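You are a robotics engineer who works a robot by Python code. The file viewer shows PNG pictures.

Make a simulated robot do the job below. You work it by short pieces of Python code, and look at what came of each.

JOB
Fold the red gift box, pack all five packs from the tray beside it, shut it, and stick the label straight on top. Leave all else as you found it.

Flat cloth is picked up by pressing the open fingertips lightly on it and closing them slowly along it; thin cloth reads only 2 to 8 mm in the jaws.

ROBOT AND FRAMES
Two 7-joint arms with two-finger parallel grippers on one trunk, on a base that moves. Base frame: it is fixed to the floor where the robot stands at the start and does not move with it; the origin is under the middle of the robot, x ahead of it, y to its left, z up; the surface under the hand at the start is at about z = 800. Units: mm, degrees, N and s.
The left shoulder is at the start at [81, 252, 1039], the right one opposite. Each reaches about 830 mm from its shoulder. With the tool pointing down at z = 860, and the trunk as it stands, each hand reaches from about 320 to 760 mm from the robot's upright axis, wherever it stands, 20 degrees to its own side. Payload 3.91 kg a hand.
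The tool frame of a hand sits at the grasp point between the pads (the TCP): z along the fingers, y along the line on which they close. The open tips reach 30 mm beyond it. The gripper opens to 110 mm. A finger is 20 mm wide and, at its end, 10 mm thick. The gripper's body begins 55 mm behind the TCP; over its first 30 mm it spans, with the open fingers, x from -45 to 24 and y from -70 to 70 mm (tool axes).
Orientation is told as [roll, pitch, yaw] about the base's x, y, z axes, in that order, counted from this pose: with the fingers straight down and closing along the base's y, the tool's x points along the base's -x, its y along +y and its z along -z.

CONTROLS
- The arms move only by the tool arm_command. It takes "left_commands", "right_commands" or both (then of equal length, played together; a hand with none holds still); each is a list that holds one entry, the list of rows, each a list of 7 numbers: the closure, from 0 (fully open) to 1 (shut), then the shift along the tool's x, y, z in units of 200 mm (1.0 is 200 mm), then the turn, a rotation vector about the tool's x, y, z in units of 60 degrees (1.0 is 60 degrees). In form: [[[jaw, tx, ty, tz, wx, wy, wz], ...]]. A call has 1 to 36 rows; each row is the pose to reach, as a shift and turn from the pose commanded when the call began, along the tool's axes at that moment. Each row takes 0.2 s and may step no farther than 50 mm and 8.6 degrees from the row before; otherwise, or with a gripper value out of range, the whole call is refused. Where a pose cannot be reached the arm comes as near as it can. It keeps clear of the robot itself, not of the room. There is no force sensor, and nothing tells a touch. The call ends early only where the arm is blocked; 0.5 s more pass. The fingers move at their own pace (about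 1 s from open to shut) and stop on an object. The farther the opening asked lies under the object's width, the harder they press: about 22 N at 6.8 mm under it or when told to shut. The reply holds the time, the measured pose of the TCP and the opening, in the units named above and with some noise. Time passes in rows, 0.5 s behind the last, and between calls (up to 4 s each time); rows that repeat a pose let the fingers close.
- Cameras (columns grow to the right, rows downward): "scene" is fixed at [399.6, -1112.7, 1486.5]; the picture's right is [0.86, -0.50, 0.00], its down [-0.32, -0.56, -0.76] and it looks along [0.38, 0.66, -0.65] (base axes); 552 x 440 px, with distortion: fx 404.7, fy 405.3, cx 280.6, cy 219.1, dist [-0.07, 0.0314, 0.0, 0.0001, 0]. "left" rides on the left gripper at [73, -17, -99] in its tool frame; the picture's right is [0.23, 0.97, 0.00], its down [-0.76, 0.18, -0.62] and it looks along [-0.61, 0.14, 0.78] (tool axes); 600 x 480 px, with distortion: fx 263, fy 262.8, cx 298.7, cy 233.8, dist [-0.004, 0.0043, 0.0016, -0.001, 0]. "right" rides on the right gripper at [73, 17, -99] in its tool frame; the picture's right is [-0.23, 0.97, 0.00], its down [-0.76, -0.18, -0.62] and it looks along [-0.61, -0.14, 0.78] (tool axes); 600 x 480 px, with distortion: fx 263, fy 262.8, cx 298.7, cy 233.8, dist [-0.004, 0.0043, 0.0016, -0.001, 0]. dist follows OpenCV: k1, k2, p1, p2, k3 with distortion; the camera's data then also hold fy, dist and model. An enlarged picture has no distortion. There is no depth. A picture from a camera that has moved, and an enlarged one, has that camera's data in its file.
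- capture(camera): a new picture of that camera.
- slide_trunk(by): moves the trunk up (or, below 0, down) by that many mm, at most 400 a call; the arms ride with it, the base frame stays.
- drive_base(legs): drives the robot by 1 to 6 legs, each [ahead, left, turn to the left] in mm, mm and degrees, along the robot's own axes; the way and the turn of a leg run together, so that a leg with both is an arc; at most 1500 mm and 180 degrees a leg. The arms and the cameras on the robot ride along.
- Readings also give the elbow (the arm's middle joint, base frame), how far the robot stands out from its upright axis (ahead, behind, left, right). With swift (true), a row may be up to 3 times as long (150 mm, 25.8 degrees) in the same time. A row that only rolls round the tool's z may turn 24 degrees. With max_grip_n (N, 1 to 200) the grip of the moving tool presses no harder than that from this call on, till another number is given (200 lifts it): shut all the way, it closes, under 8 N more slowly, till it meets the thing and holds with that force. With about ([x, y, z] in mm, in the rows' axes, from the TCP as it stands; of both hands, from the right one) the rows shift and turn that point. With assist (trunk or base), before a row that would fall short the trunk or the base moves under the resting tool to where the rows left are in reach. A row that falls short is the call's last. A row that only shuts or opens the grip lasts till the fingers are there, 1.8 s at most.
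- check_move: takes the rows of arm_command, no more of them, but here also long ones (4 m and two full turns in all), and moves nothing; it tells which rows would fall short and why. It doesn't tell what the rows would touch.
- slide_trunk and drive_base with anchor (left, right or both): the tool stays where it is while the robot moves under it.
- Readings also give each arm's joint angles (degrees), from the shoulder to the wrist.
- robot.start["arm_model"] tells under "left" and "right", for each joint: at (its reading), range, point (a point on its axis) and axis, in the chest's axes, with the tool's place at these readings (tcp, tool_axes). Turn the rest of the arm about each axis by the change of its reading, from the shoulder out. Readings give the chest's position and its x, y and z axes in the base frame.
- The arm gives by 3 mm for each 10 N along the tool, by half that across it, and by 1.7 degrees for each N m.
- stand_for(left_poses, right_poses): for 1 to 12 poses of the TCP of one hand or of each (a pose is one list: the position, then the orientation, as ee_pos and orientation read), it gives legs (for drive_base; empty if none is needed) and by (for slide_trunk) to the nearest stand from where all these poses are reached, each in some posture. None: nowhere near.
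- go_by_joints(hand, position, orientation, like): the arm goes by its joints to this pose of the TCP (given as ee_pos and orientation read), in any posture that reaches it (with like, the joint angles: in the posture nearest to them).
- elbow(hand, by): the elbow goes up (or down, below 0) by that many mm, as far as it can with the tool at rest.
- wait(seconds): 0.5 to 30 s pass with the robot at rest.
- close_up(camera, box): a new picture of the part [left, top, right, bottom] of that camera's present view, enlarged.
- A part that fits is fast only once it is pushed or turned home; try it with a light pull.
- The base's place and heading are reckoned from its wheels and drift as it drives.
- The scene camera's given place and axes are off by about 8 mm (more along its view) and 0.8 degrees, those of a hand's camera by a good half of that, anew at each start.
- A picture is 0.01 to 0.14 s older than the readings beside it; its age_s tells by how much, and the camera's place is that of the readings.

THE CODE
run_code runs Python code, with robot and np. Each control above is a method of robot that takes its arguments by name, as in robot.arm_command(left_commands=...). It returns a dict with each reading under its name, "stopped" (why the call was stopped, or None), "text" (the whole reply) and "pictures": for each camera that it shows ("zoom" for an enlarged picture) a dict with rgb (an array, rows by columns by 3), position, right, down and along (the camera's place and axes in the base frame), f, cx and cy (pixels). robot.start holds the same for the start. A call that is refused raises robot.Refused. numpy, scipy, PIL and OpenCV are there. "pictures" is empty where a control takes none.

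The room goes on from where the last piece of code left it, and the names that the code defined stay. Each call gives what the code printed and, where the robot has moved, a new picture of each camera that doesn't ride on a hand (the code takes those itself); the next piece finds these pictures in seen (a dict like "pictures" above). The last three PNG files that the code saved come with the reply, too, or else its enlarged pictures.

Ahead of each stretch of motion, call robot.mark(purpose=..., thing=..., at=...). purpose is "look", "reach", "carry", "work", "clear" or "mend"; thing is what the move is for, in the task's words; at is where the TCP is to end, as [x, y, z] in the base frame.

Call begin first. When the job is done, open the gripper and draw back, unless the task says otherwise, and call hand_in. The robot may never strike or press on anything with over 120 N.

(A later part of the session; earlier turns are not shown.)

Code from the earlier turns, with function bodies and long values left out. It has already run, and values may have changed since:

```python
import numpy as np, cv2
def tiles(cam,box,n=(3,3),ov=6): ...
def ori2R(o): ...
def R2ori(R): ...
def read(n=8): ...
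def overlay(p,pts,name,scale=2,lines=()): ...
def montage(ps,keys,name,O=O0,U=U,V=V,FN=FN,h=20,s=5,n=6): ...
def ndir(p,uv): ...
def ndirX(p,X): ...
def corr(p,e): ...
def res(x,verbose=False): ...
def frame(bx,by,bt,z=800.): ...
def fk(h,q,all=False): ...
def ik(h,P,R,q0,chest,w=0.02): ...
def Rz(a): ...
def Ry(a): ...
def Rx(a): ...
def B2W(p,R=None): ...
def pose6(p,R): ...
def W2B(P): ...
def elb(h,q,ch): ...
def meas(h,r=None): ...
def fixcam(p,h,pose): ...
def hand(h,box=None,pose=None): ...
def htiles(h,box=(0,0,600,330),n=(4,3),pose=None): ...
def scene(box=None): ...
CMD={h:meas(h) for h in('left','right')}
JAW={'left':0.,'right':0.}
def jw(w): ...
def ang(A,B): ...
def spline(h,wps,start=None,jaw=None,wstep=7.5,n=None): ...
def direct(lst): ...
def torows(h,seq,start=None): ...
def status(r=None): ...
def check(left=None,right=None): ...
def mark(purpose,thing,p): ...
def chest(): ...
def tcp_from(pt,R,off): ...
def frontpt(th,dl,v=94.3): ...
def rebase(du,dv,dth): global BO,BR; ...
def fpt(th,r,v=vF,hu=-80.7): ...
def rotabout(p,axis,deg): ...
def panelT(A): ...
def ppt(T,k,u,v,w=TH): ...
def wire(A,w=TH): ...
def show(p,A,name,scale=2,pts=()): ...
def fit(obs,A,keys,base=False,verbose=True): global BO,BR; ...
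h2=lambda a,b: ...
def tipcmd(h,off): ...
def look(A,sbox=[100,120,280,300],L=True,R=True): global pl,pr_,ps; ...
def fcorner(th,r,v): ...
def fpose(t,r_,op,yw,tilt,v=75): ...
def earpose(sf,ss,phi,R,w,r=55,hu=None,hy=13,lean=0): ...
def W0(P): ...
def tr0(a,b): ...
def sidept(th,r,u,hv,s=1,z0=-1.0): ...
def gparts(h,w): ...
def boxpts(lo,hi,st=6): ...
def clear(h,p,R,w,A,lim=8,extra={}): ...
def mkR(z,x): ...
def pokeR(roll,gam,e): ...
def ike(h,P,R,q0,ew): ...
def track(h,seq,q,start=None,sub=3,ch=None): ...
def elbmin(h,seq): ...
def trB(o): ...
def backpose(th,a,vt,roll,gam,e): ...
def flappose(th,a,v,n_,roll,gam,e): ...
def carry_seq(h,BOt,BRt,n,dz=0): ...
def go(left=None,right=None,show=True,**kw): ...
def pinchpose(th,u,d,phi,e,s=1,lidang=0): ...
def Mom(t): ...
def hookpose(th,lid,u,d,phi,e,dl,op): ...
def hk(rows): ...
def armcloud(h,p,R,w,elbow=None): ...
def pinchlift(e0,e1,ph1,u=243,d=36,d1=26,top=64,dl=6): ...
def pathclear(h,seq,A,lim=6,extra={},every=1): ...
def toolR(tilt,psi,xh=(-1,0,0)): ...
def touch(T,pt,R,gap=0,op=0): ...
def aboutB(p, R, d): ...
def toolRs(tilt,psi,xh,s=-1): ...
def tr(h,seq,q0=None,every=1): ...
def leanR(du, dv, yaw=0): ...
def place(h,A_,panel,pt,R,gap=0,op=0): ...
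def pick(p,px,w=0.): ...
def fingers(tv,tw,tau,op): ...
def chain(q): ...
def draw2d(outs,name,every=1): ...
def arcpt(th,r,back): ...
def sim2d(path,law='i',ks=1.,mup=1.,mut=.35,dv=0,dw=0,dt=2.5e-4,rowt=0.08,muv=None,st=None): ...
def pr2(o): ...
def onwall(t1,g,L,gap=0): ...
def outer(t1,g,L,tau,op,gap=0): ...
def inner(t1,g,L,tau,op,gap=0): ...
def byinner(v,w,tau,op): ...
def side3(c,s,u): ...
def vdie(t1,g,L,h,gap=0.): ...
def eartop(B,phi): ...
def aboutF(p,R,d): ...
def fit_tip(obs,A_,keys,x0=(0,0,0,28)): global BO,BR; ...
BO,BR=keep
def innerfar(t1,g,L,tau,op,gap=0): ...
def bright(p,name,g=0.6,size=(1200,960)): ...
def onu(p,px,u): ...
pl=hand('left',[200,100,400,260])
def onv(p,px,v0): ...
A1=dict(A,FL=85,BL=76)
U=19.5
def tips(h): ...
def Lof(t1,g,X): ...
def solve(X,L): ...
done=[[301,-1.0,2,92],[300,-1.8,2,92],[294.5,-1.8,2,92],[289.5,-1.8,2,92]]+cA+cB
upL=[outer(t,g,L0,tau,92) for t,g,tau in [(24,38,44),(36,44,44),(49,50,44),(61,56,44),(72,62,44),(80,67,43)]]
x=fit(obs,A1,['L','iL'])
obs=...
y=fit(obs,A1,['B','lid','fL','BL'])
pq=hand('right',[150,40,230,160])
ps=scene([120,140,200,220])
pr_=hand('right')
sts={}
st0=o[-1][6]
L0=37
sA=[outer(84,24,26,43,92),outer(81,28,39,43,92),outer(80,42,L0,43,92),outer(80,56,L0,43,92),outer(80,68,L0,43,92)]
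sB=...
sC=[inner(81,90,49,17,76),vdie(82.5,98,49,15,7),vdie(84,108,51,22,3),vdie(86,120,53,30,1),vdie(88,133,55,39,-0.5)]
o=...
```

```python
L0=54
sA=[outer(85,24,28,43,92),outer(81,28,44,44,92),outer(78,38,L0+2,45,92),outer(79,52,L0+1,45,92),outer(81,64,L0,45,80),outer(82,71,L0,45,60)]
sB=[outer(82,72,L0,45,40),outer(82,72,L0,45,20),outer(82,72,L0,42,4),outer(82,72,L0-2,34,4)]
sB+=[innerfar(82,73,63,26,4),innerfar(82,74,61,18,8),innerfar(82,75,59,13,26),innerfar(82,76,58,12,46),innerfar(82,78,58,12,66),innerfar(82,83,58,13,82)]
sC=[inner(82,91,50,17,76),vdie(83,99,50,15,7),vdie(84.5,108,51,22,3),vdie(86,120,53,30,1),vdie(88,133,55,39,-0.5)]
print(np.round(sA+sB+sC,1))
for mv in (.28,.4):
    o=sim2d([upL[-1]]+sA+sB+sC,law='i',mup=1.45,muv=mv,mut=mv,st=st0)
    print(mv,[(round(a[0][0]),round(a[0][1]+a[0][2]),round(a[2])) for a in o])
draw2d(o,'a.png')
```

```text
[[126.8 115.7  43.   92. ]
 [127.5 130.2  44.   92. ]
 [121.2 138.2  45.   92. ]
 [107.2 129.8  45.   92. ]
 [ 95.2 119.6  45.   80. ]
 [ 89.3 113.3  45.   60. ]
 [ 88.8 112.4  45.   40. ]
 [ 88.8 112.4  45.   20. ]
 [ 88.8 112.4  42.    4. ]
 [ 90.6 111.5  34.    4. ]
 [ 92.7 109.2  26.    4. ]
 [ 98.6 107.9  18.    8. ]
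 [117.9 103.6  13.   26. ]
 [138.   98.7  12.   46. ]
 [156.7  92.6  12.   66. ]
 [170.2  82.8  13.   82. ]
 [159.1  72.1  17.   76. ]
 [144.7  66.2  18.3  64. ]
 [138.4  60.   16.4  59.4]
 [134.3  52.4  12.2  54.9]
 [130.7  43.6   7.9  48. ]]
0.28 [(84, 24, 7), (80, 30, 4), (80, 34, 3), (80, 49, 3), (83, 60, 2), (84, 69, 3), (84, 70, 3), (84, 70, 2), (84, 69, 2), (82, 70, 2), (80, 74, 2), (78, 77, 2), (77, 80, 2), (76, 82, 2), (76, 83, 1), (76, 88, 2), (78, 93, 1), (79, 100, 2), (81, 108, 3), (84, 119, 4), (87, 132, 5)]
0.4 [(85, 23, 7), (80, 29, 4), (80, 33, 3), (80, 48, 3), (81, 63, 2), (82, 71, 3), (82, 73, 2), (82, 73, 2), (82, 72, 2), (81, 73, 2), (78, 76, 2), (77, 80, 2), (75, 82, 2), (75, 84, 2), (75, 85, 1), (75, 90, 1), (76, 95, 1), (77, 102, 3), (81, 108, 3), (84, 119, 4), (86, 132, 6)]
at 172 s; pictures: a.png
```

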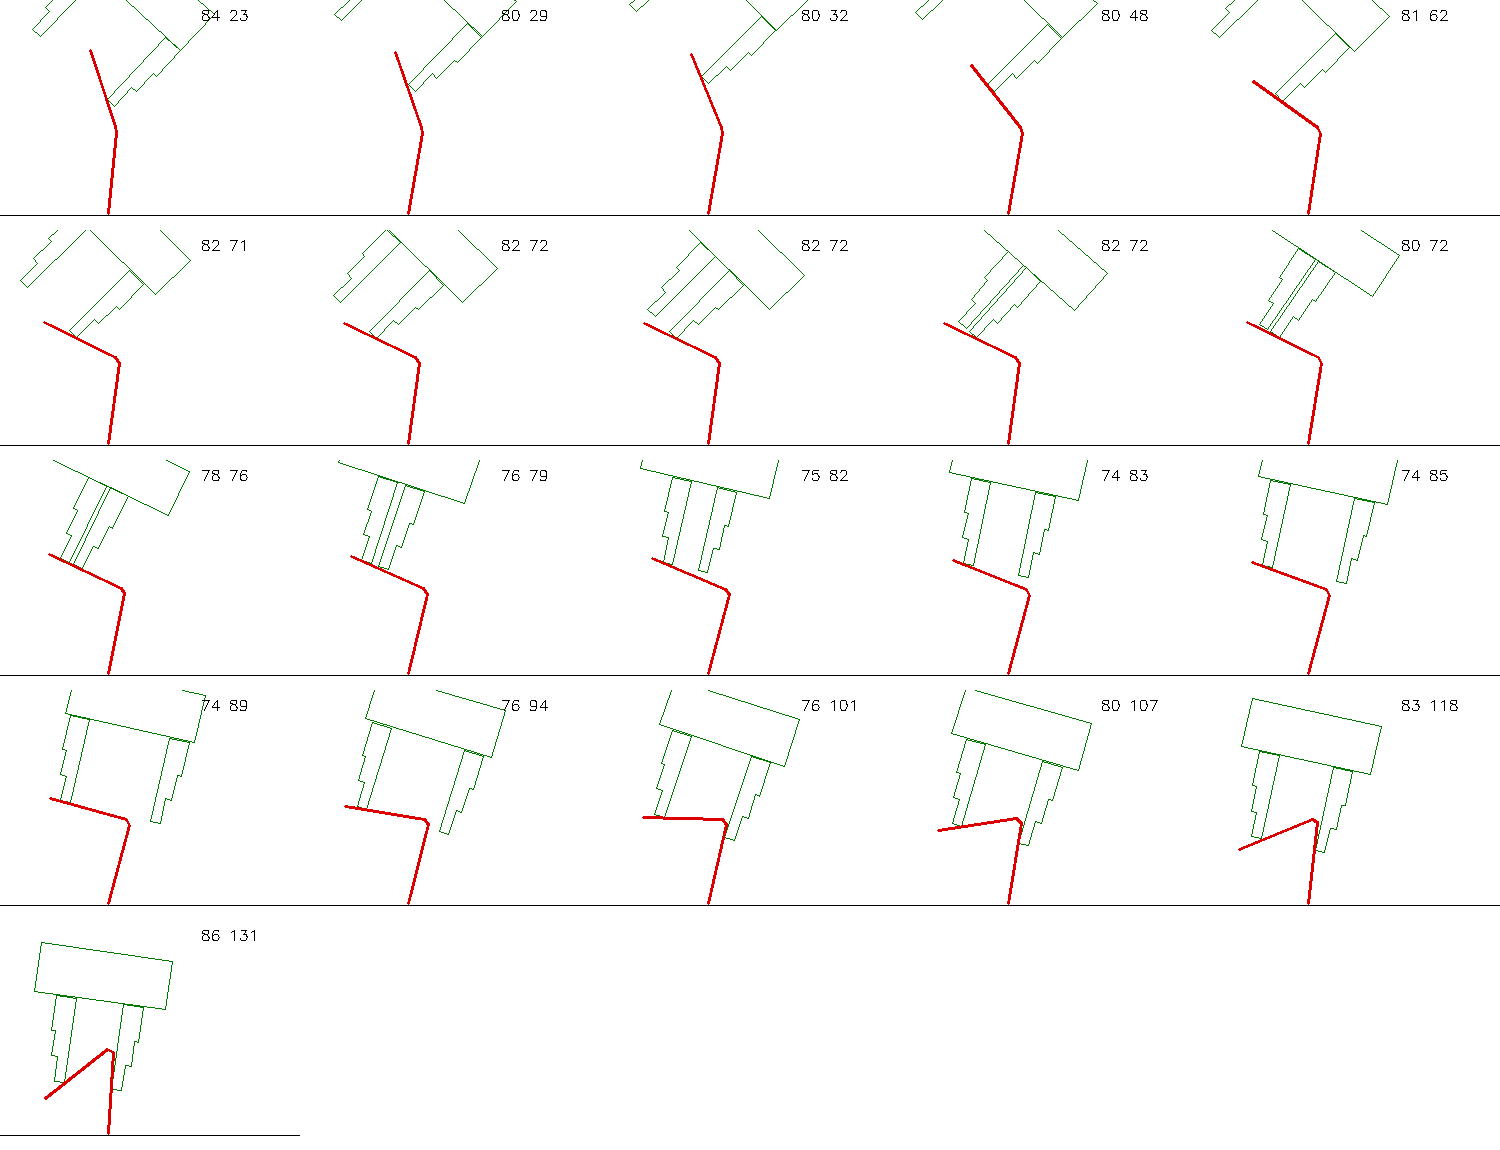

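```python
seq=direct([side3(c,1,U) for c in sA+sB[:1]])
print({k:v for k,v in pathclear('left',seq,A1,15).items() if k.split('/')[1] in('fL','lid','holder','B','F')}); elbmin('left',seq)
mark('work','red gift box: roll the left wall over its ears',side3(sB[0],1,U)[0])
go(left=seq)
print(tips('left'))
A1.update(L=83,iL=69)
look(A1,[120,130,210,220],R=False)
```

```text
{}
elbow min w 294.0 end [-101.  514.  294.] q min [ 134.   55.  -99.  124.  -67.   45. -117.] max [ 138.   59.  -95.  125.  -60.   51. -113.]
["left joints allow a turn about the tool's z of: [60.0, -320.0]"]
left at [ 17.8  97.8 149.9] err [-1.7  2.   2.1] rot [-0.2 -0.2 -0.1] w 39.3 q [ 134.   57.  -98.  125.  -66.   45. -115.] elb [-100.  514.  291.]
right at [ 18.8 -82.9  32.3] err [1.8 1.4 9.3] rot [ 2.2 -0.6  0.1] w 93.0 q [120.  27. -93. 111.  86. -87.  80.] elb [ -66. -378.  239.]
t 173.9 stopped None chest [254.4, -385.5, 1066.6]
[array([ 17.9,  90.4, 114.8]), array([ 17.8,  62.7, 142.7])]
at 174 s; pictures: scene, a.png, b.png
```

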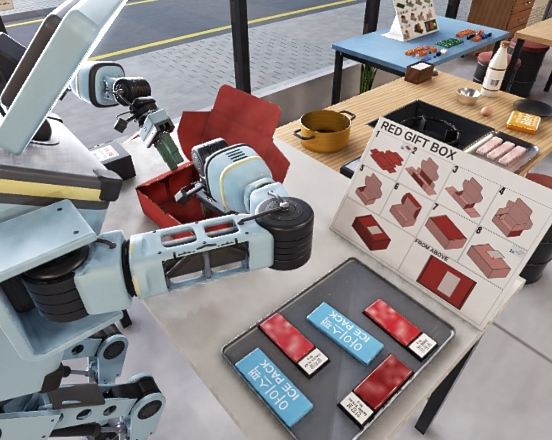

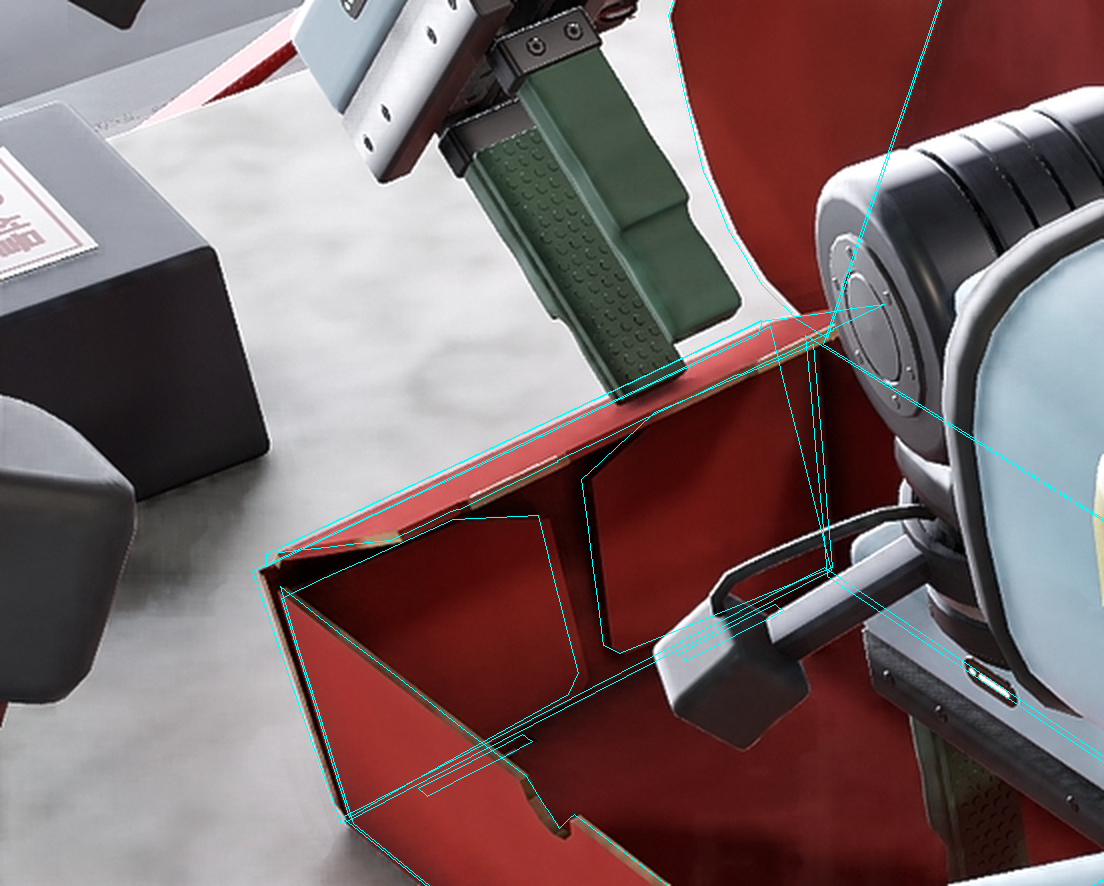

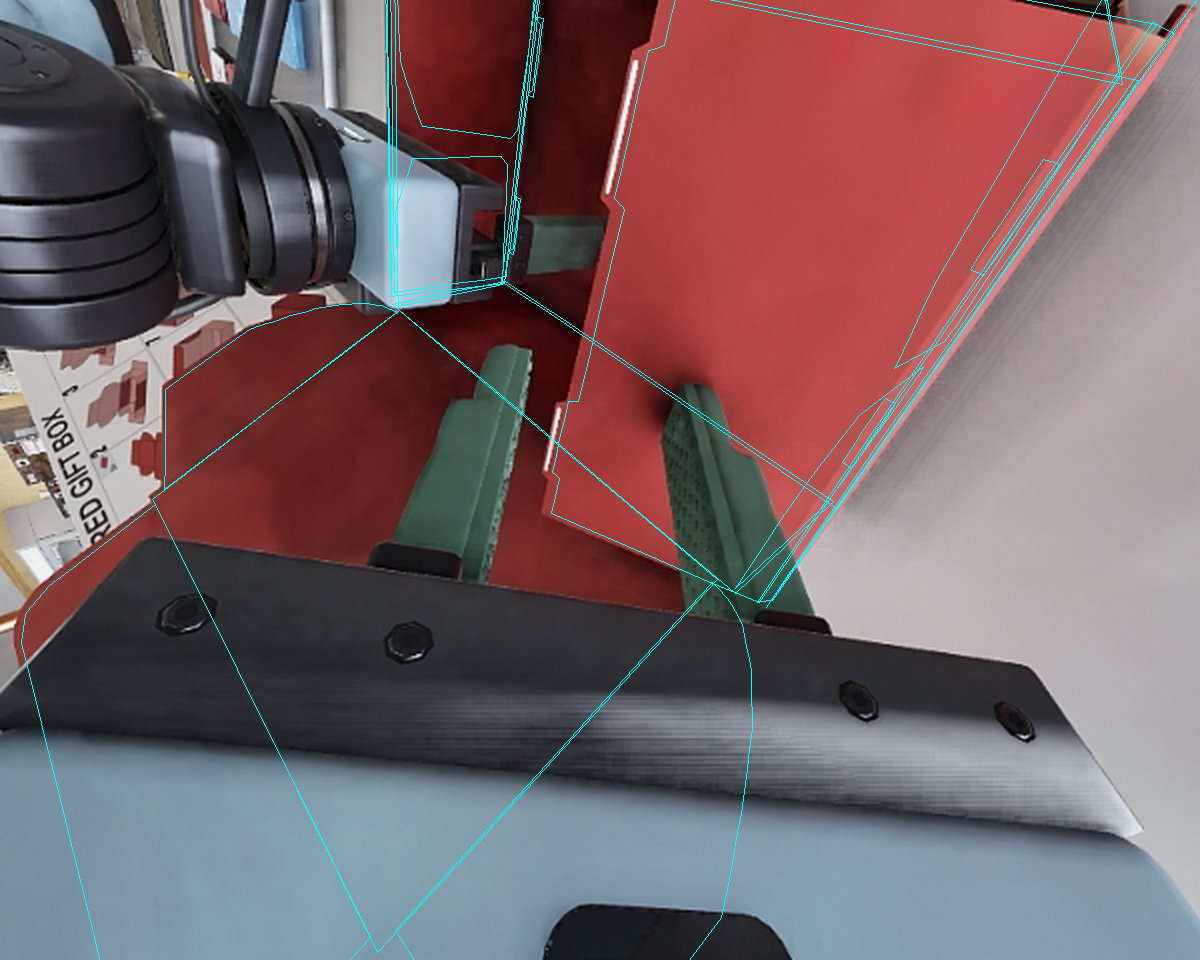

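```python
obs=[(ps,h2(399,538),'iL',-76,295.7,0),(pl,h2(542,512),'iL',76,295.7,0),(pl,h2(611,209),'iL',-27.5,295.7,0),(pl,h2(648,42),'iL',-59,295.7,0),(ps,h2(259,572),'L',-83,210,0),(ps,h2(344,824),'base',-81.5,128.5)]
x=fit(obs,A1,['L','iL'],base=True)
rebase(0,-1.3,0)
x=fit(obs,A1,['L','iL']); print(Lof(x[0],x[1],tips('left')[0][1:]))
off=np.array([-1.2,-1.0,0,0])
seq=direct([side3(np.array(c)+off,1,U) for c in sB[1:]])
mark('work','red gift box: roll the left wall over its ears',side3(sB[-1],1,U)[0])
go(left=seq)
print(tips('left'))
A1.update(L=77,iL=86)
look(A1,[120,130,210,220],R=False)
```

```text
{'L': np.float64(84.4), 'iL': np.float64(68.0)} base [ 0.73 -1.68  0.28] res mm [-0.4  0.2  0.3  0.1 -0.2 -0.6 -0.4  0.3 -0.8  0.5  0.9 -1.1]
{'L': np.float64(84.7), 'iL': np.float64(67.6)} base [] res mm [-1.   0.2 -0.  -0.4 -0.1 -1.  -0.1 -0.4 -1.1  0.3  0.4 -1.4]
(np.float64(48.88971268797249), np.float64(3.3296946578650717))
["left joints allow a turn about the tool's z of: [70.0, -280.0]"]
left at [ 17.6 135.5 120.5] err [-1.9 -0.3  0.2] rot [-0.1 -0.1 -0.1] w 82.3 q [ 145.   46. -107.  123.  -74.   69. -103.] elb [-74. 471. 343.]
right at [ 18.8 -81.6  32.3] err [1.8 1.4 9.3] rot [ 2.2 -0.6  0.1] w 93.0 q [120.  27. -93. 111.  86. -87.  80.] elb [ -67. -377.  238.]
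t 176.2 stopped None chest [254.5, -385.5, 1066.5]
[array([ 17.7, 168.8,  82. ]), array([ 17.5,  88.6, 100.6])]
at 176 s; pictures: scene, a.png, b.png
```

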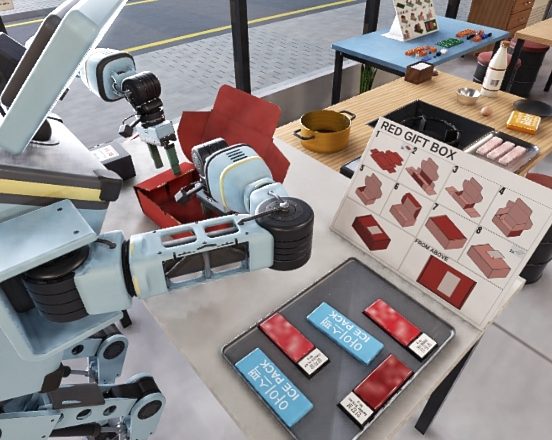

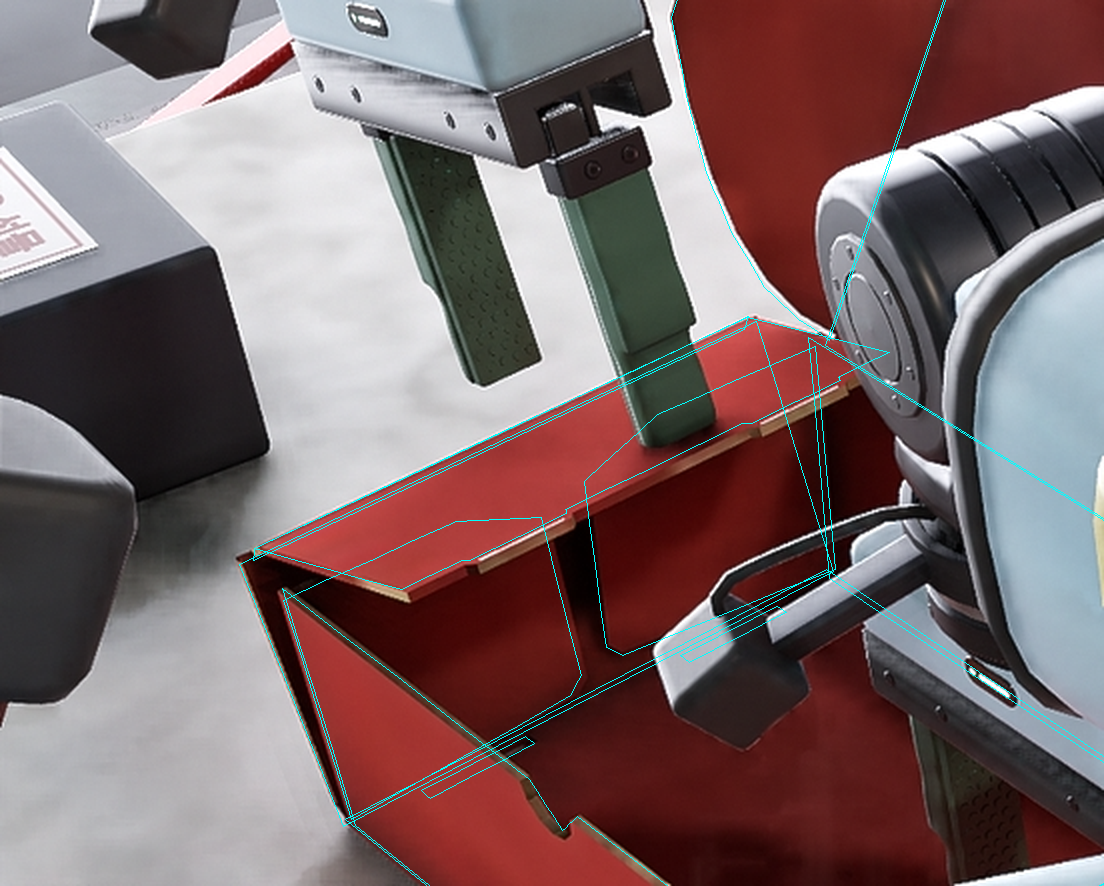

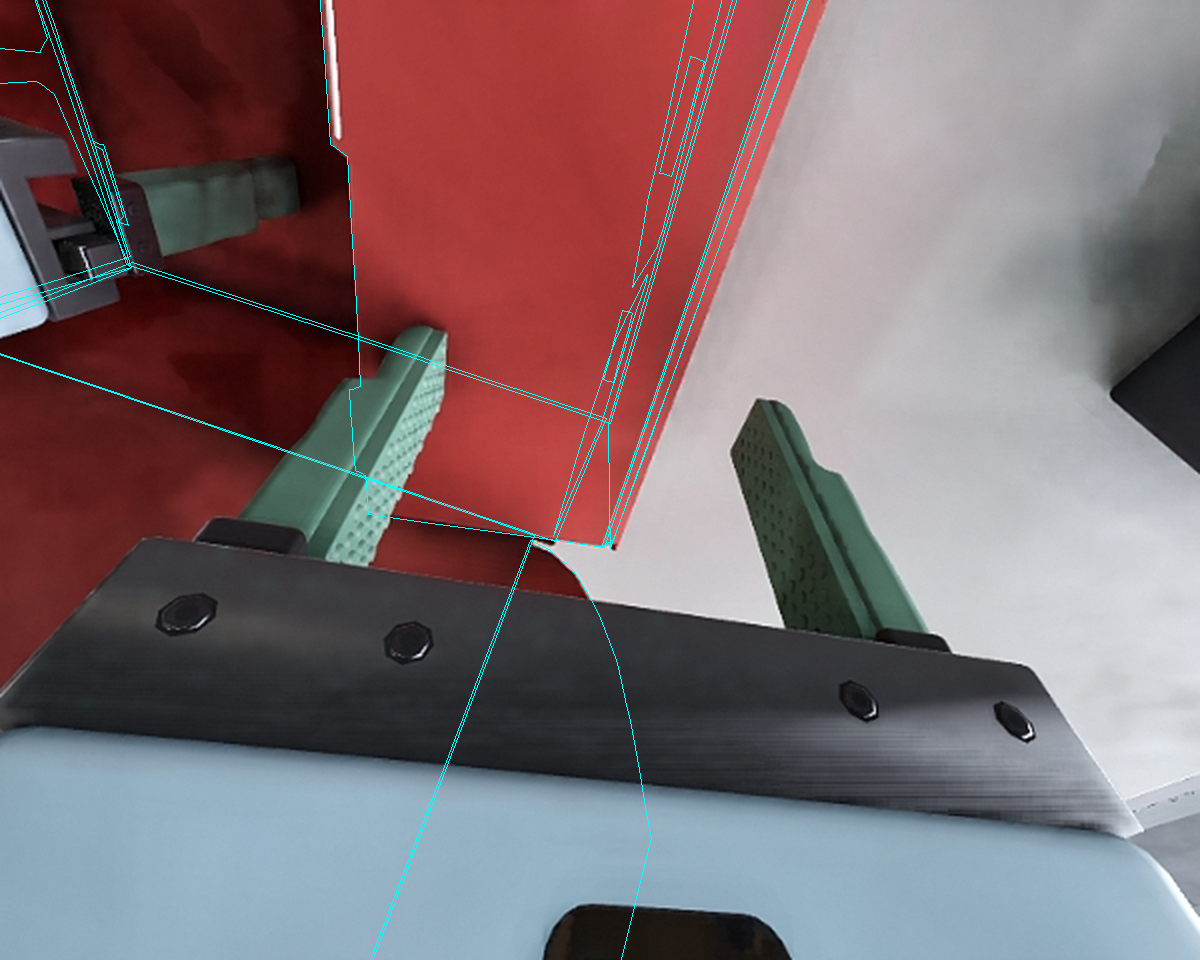

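```python
sC=[inner(83,89,54,16,72),vdie(86,96,54,15,1.5),vdie(87.5,108,54,22,0.5),vdie(88.5,120,55,30,0),vdie(89,133,55,39,-0.5)]
print(np.round(sC,1))
seq=direct([side3(np.array(c),1,U) for c in sC])
mark('work','red gift box: roll the left wall over its ears',side3(sC[-1],1,U)[0])
go(left=seq)
print(tips('left'))
A1.update(L=88,iL=132)
look(A1,[120,140,200,220],R=False)
```

```text
[[150.4  76.1  16.   72. ]
 [135.8  67.3  17.6  63.1]
 [132.8  60.6  12.4  59.6]
 [131.   52.7   8.5  55.5]
 [129.9  43.7   6.9  48. ]]
["left joints allow a turn about the tool's z of: [70.0, -280.0]", 'stopped in row 5 (left hand): the arm was blocked; the commanded pose is now the measured one']
STOPPED stopped in row 5 (left hand): the arm was blocked; the commanded pose is now the measured one
left at [ 22.2 109.4 114.2] err [ 2.7 -0.4 37.8] rot [-0.1 -0.1  0.1] w 48.4 q [ 145.   37. -107.  119.  -75.   72.  -98.] elb [-46. 426. 356.]
right at [ 22.2 -82.7  32.6] err [5.2 0.3 9.6] rot [ 2.7 -0.6 -0.2] w 91.1 q [120.  27. -93. 111.  86. -86.  79.] elb [ -67. -380.  239.]
t 177.7 stopped stopped in row 5 (left hand): the arm was blocked; the commanded pose is now the measured one chest [253.7, -384.1, 1066.8]
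both aims reset to the measured poses
[array([ 22.2, 129.8,  81.5]), array([22.3, 81.7, 87.4])]
at 178 s; pictures: scene, a.png, b.png
```

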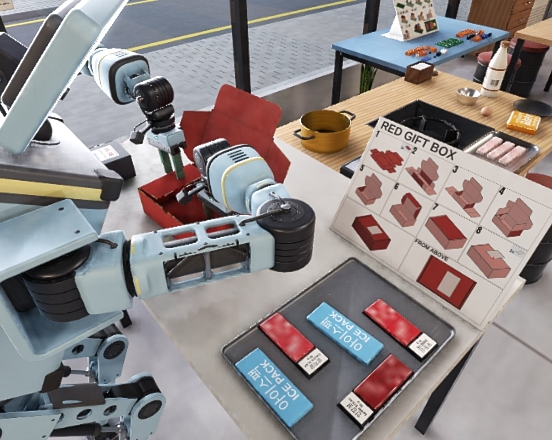

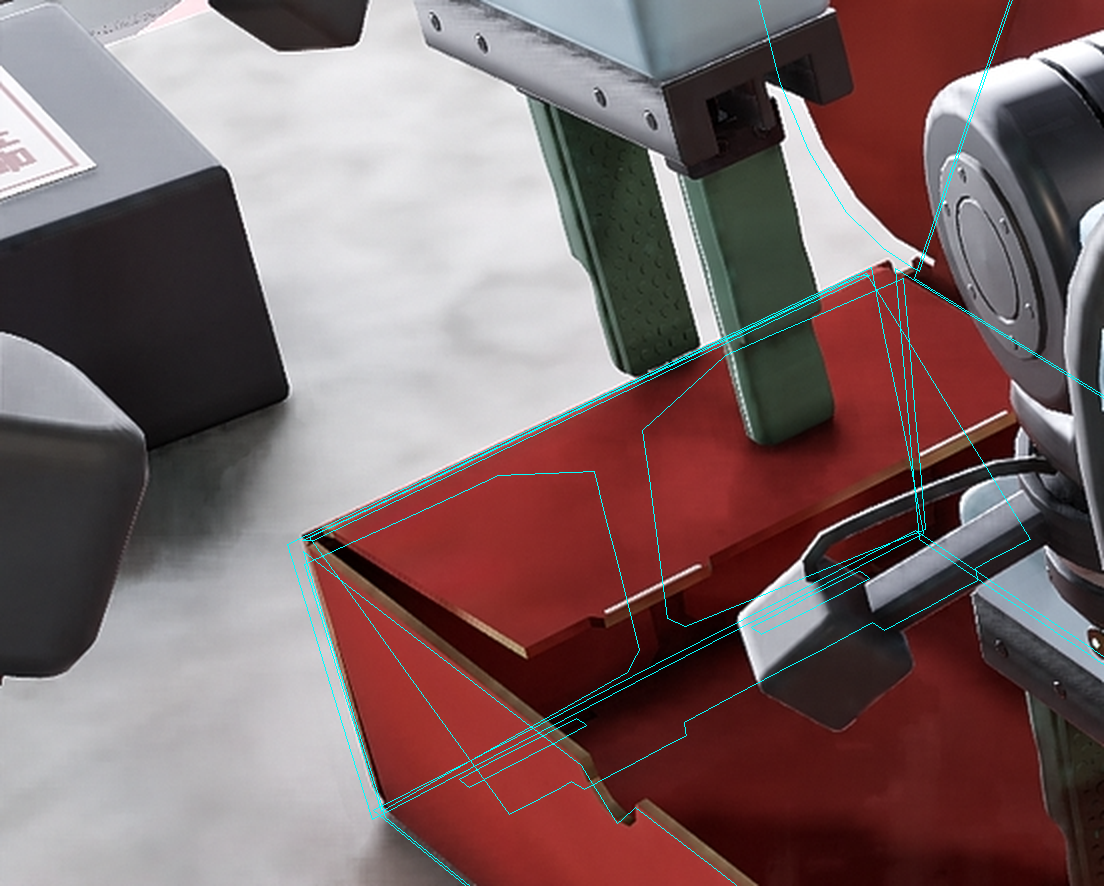

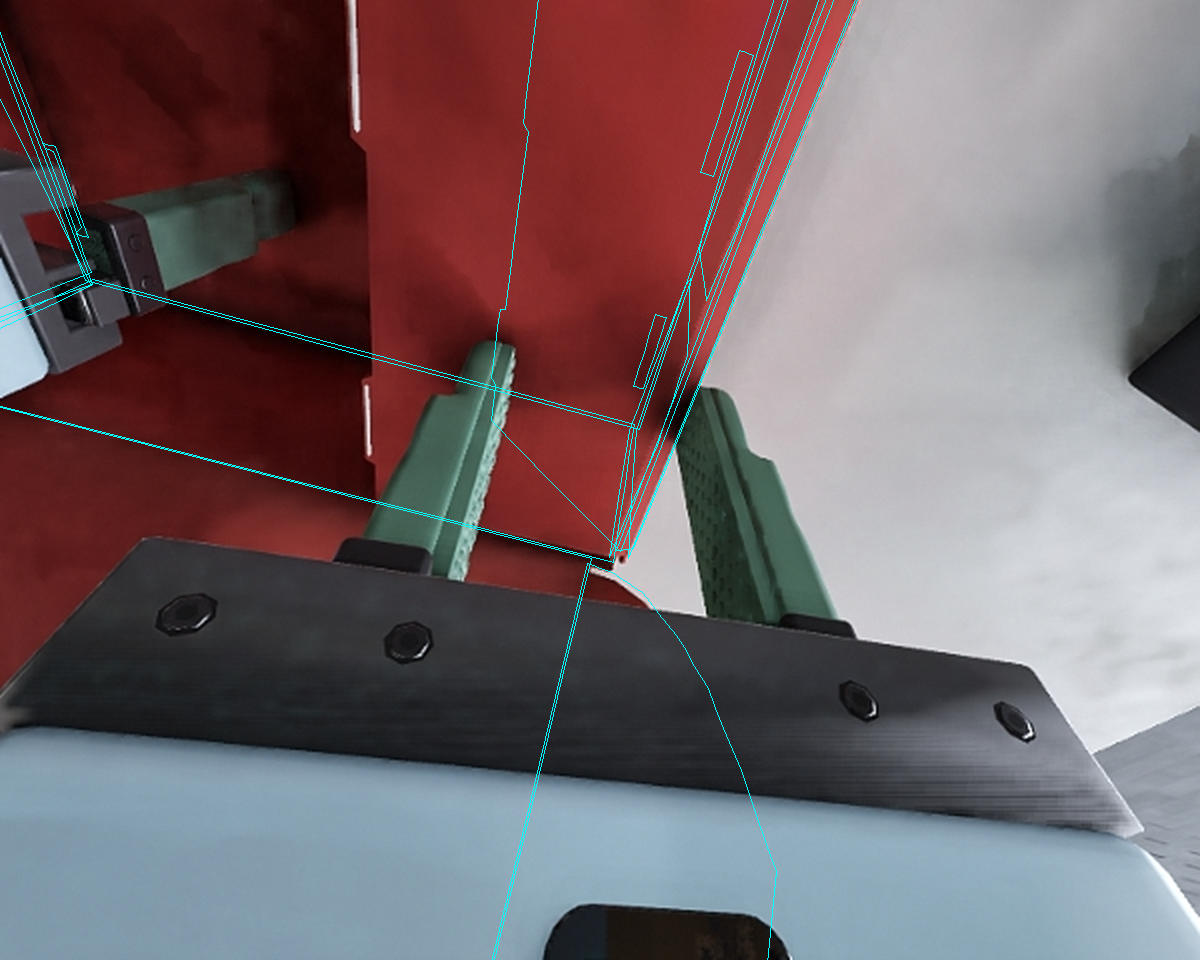

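```python
obs=[(ps,h2(527,648),'iL',-76,295.7,0),(pl,h2(377,464),'iL',59,295.7,0),(pl,h2(367,150),'iL',-27.5,295.7,0),(pl,h2(371,376),'iL',27.5,295.7,0),(ps,h2(302,537),'L',-83,210,0),(ps,h2(385,812),'base',-81.5,128.5),(ps,h2(887,262),'L',83,210,0),(pl,h2(626,562),'L',83,210,0)]
x=fit(obs,A1,['L','iL'],base=True)
rebase(*x[2:]); A1.update(L=x[0],iL=x[1])
print(tips('left'),[Lof(x[0],x[1],t[1:]) for t in tips('left')], chain(np.radians([x[0],x[1]/2,x[1]/2])).round(1))
ps=scene([135,165,185,215]); show(ps,A1,'a.png')
pzl=hand('left',[290,160,400,300]); bright(pzl,'b.png',0.7)
pr_=hand('right'); show(pr_,A1,'c.png'); status()
```

```text
{'L': np.float64(89.3), 'iL': np.float64(89.1)} base [ 3.57 -1.25  0.1 ] res mm [-0.9  0.7 -0.1  0.5 -0.6 -0.4  0.7  0.3  0.1  0.7  1.  -1.3 -1.   0.3 -0.5  0.8]
[array([ 18.9, 131. ,  81.5]), array([18.9, 82.9, 87.4])] [(np.float64(-6.109199642147573), np.float64(-6.911740624361764)), (np.float64(42.13954518293723), np.float64(-2.3864093874408656))] [[128.5   1.2]
 [129.6  82.7]
 [125.1  87.4]
 [ 45.9  89.6]]
left at [ 18.8 110.6 114.2] err [0. 0. 0.] rot [0. 0. 0.] w 48.4 q [ 145.   37. -107.  119.  -75.   72.  -98.] elb [-48. 427. 356.]
right at [ 18.5 -81.5  32.6] err [0. 0. 0.] rot [0. 0. 0.] w 91.1 q [120.  27. -93. 111.  86. -86.  79.] elb [ -72. -378.  239.]
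t 177.7 stopped stopped in row 5 (left hand): the arm was blocked; the commanded pose is now the measured one chest [253.7, -384.1, 1066.8]
at 178 s; pictures: a.png, b.png, c.png
```

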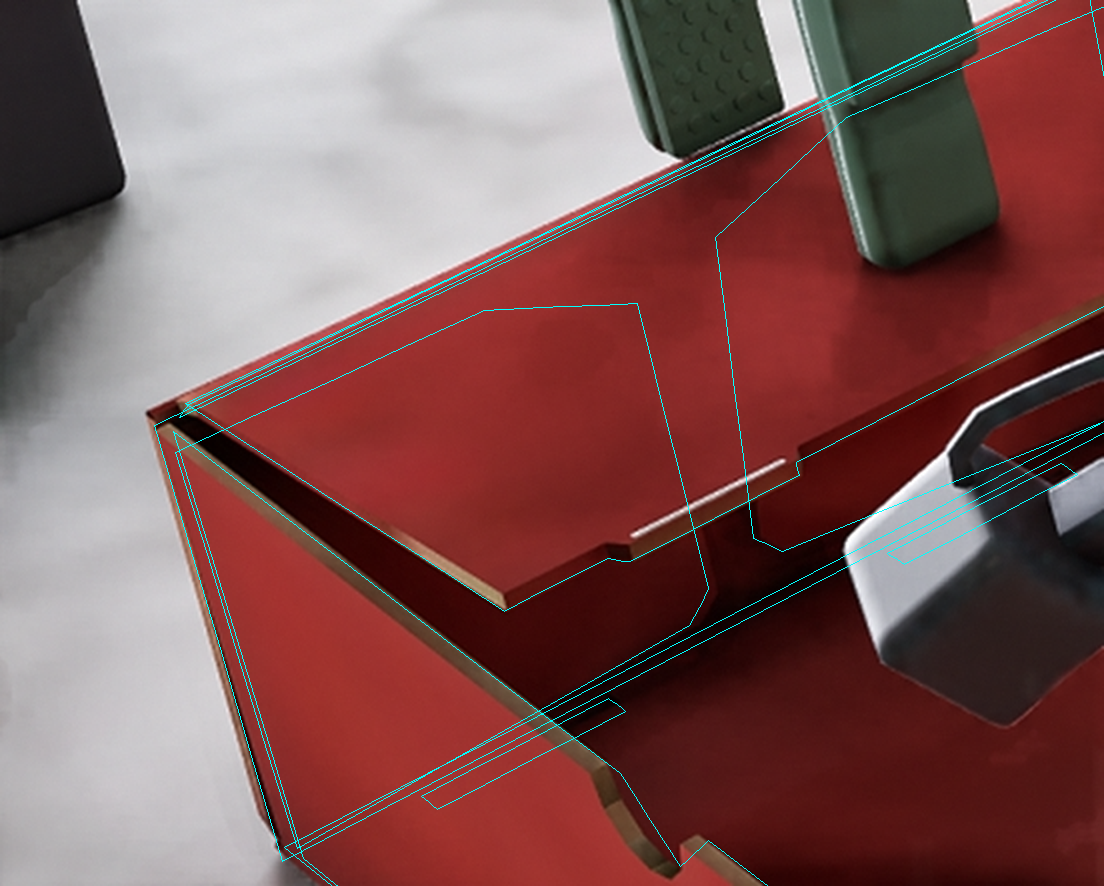

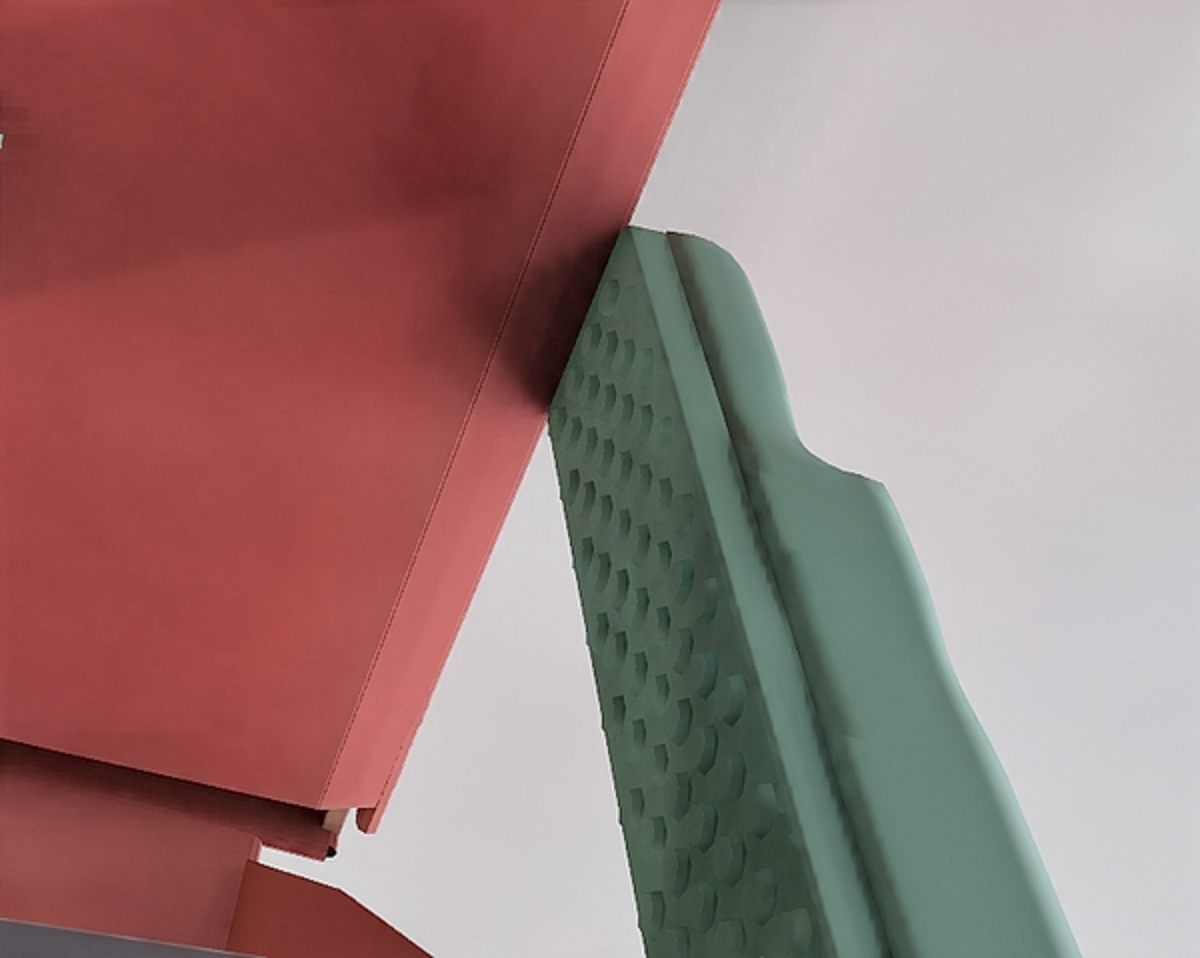

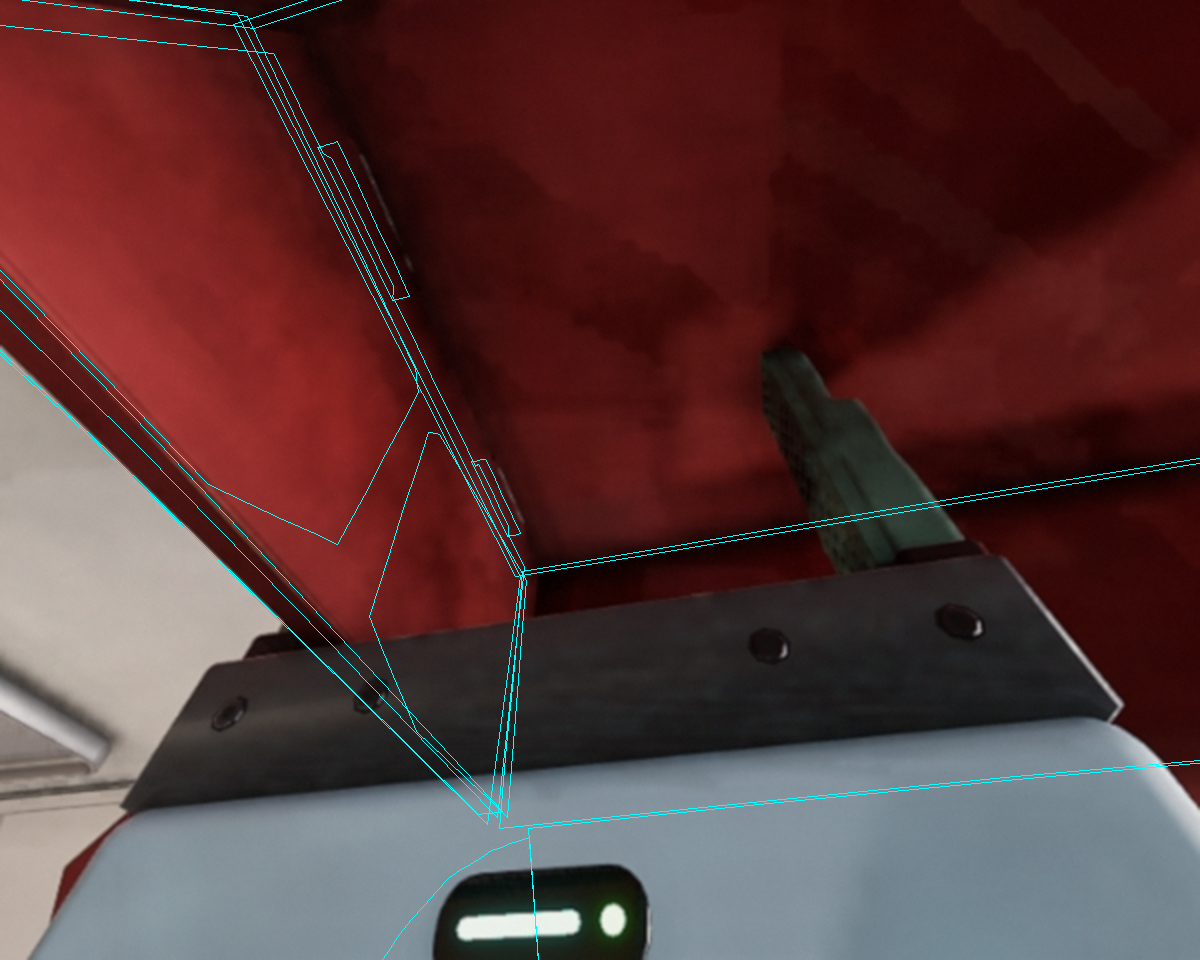

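```python
Pr=W2B(CMD['right'][0]); Rr=BR.T@CMD['right'][1]
sr=direct([((Pr[0],Pr[1],27),Rr,jw(91)),((Pr[0],Pr[1],24),Rr,jw(91))])
cC=[[146,80.5,6,68],[149,72,11,70],[146,62,15,68],[140,57,15,64]]
U=19
for c in cC: print(c,(np.array(c[:2])+c[3]*np.array([-np.cos(np.radians(c[2])),np.sin(np.radians(c[2]))])).round(1))
def lagjaw(seq,h):
    js=[JAW[h]]+[s[2] for s in seq]
    return [(s[0],s[1],min(js[i],js[i+1])) for i,s in enumerate(seq)]+[seq[-1]]
seq=lagjaw(direct([side3(c,1,U) for c in cC]),'left')
mark('mend','red gift box: bring the outer finger down outside the left wall',side3(cC[-1],1,U)[0])
go(left=seq,right=sr)
print(tips('left'))
A1.update(L=83,iL=110)
look(A1,[120,150,200,220],R=False)
```

```text
[146, 80.5, 6, 68] [78.4 87.6]
[149, 72, 11, 70] [80.3 85.4]
[146, 62, 15, 68] [80.3 79.6]
[140, 57, 15, 64] [78.2 73.6]
["left joints allow a turn about the tool's z of: [70.0, -290.0]", "right joints allow a turn about the tool's z of: [90.0, -250.0]"]
left at [ 18.2 115.2  91.1] err [-0.8 -1.7 -3.2] rot [-0.2  0.1  0.1] w 64.6 q [ 141.   43. -108.  122.  -78.   64. -100.] elb [-61. 459. 332.]
right at [ 18.7 -80.7  32.4] err [0.2 0.8 8.4] rot [ 0.6 -0.4  0.1] w 90.9 q [119.  28. -92. 111.  85. -86.  79.] elb [ -74. -381.  237.]
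t 179.2 stopped None chest [253.4, -386.0, 1066.7]
[array([ 18.1, 138.5,  53.7]), array([18.2, 76.2, 70.6])]
at 179 s; pictures: scene, a.png, b.png
```

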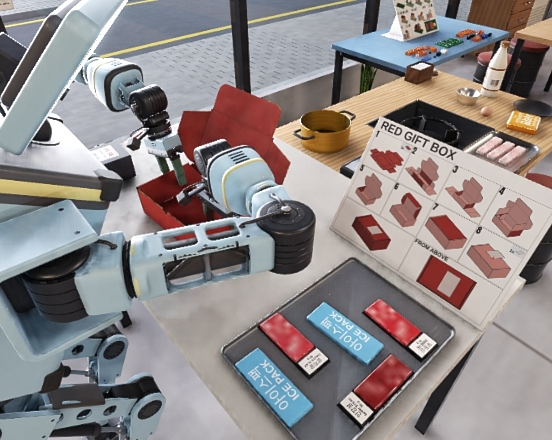

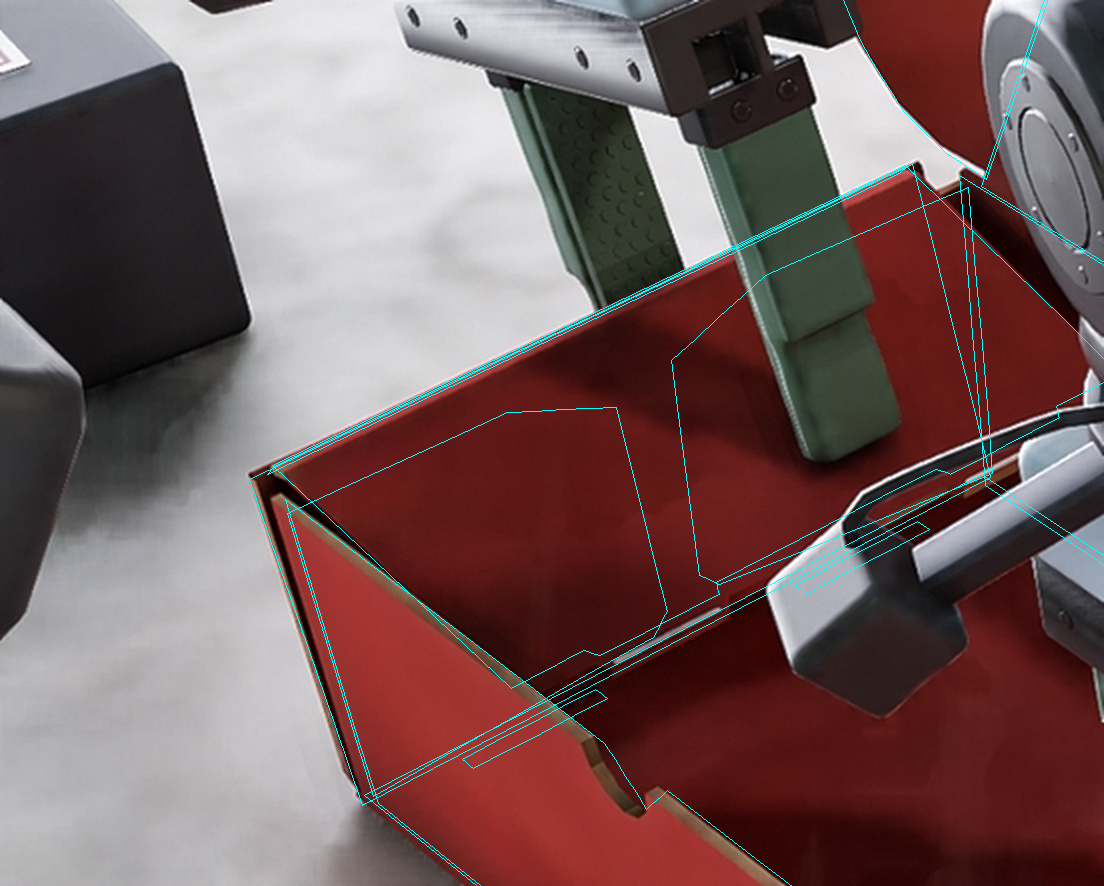

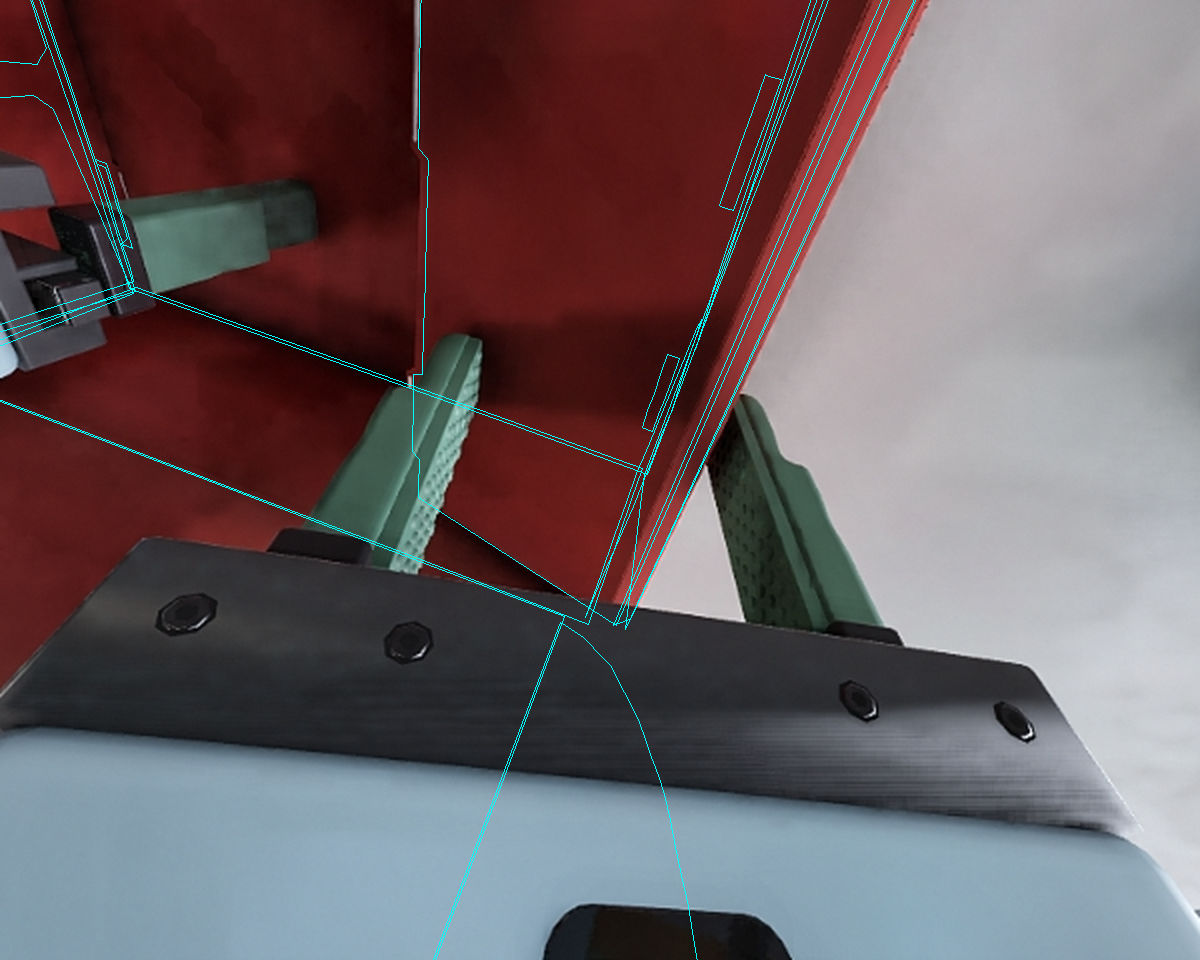

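```python
CMD['left']=(CMD['left'][0]+BR@np.array([-0.5,-1.5,-3.0]),CMD['left'][1])
cD=[vdie(87,114,54,30,0),vdie(88.5,123,55,34,0),vdie(89,133,55,39,-0.5)]; print(np.round(cD,1))
seq=lagjaw(direct([side3(c,1,U) for c in cD]),'left')
mark('work','red gift box: roll the left wall over its ears',side3(cD[-1],1,U)[0])
go(left=seq)
print(tips('left'))
A1.update(L=88.5,iL=133)
look(A1,[120,150,200,220],R=False)
```

```text
[[132.4  52.6  15.6  57.9]
 [130.9  48.7  10.1  54.3]
 [129.9  43.7   6.9  48. ]]
["left joints allow a turn about the tool's z of: [70.0, -280.0]"]
left at [ 19.6 111.5  77.7] err [0.6 1.8 1.3] rot [-0.3 -0.1  0. ] w 49.6 q [ 142.   37. -110.  119.  -80.   68.  -97.] elb [-41. 427. 337.]
right at [ 18.8 -80.7  32.3] err [0.3 0.8 8.3] rot [ 0.8 -0.2  0. ] w 90.8 q [119.  28. -92. 111.  85. -86.  79.] elb [ -74. -381.  237.]
t 180.9 stopped None chest [253.7, -385.7, 1066.9]
[array([ 19.7, 132.4,  44.8]), array([19.7, 83.2, 51. ])]
at 181 s; pictures: scene, a.png, b.png
```

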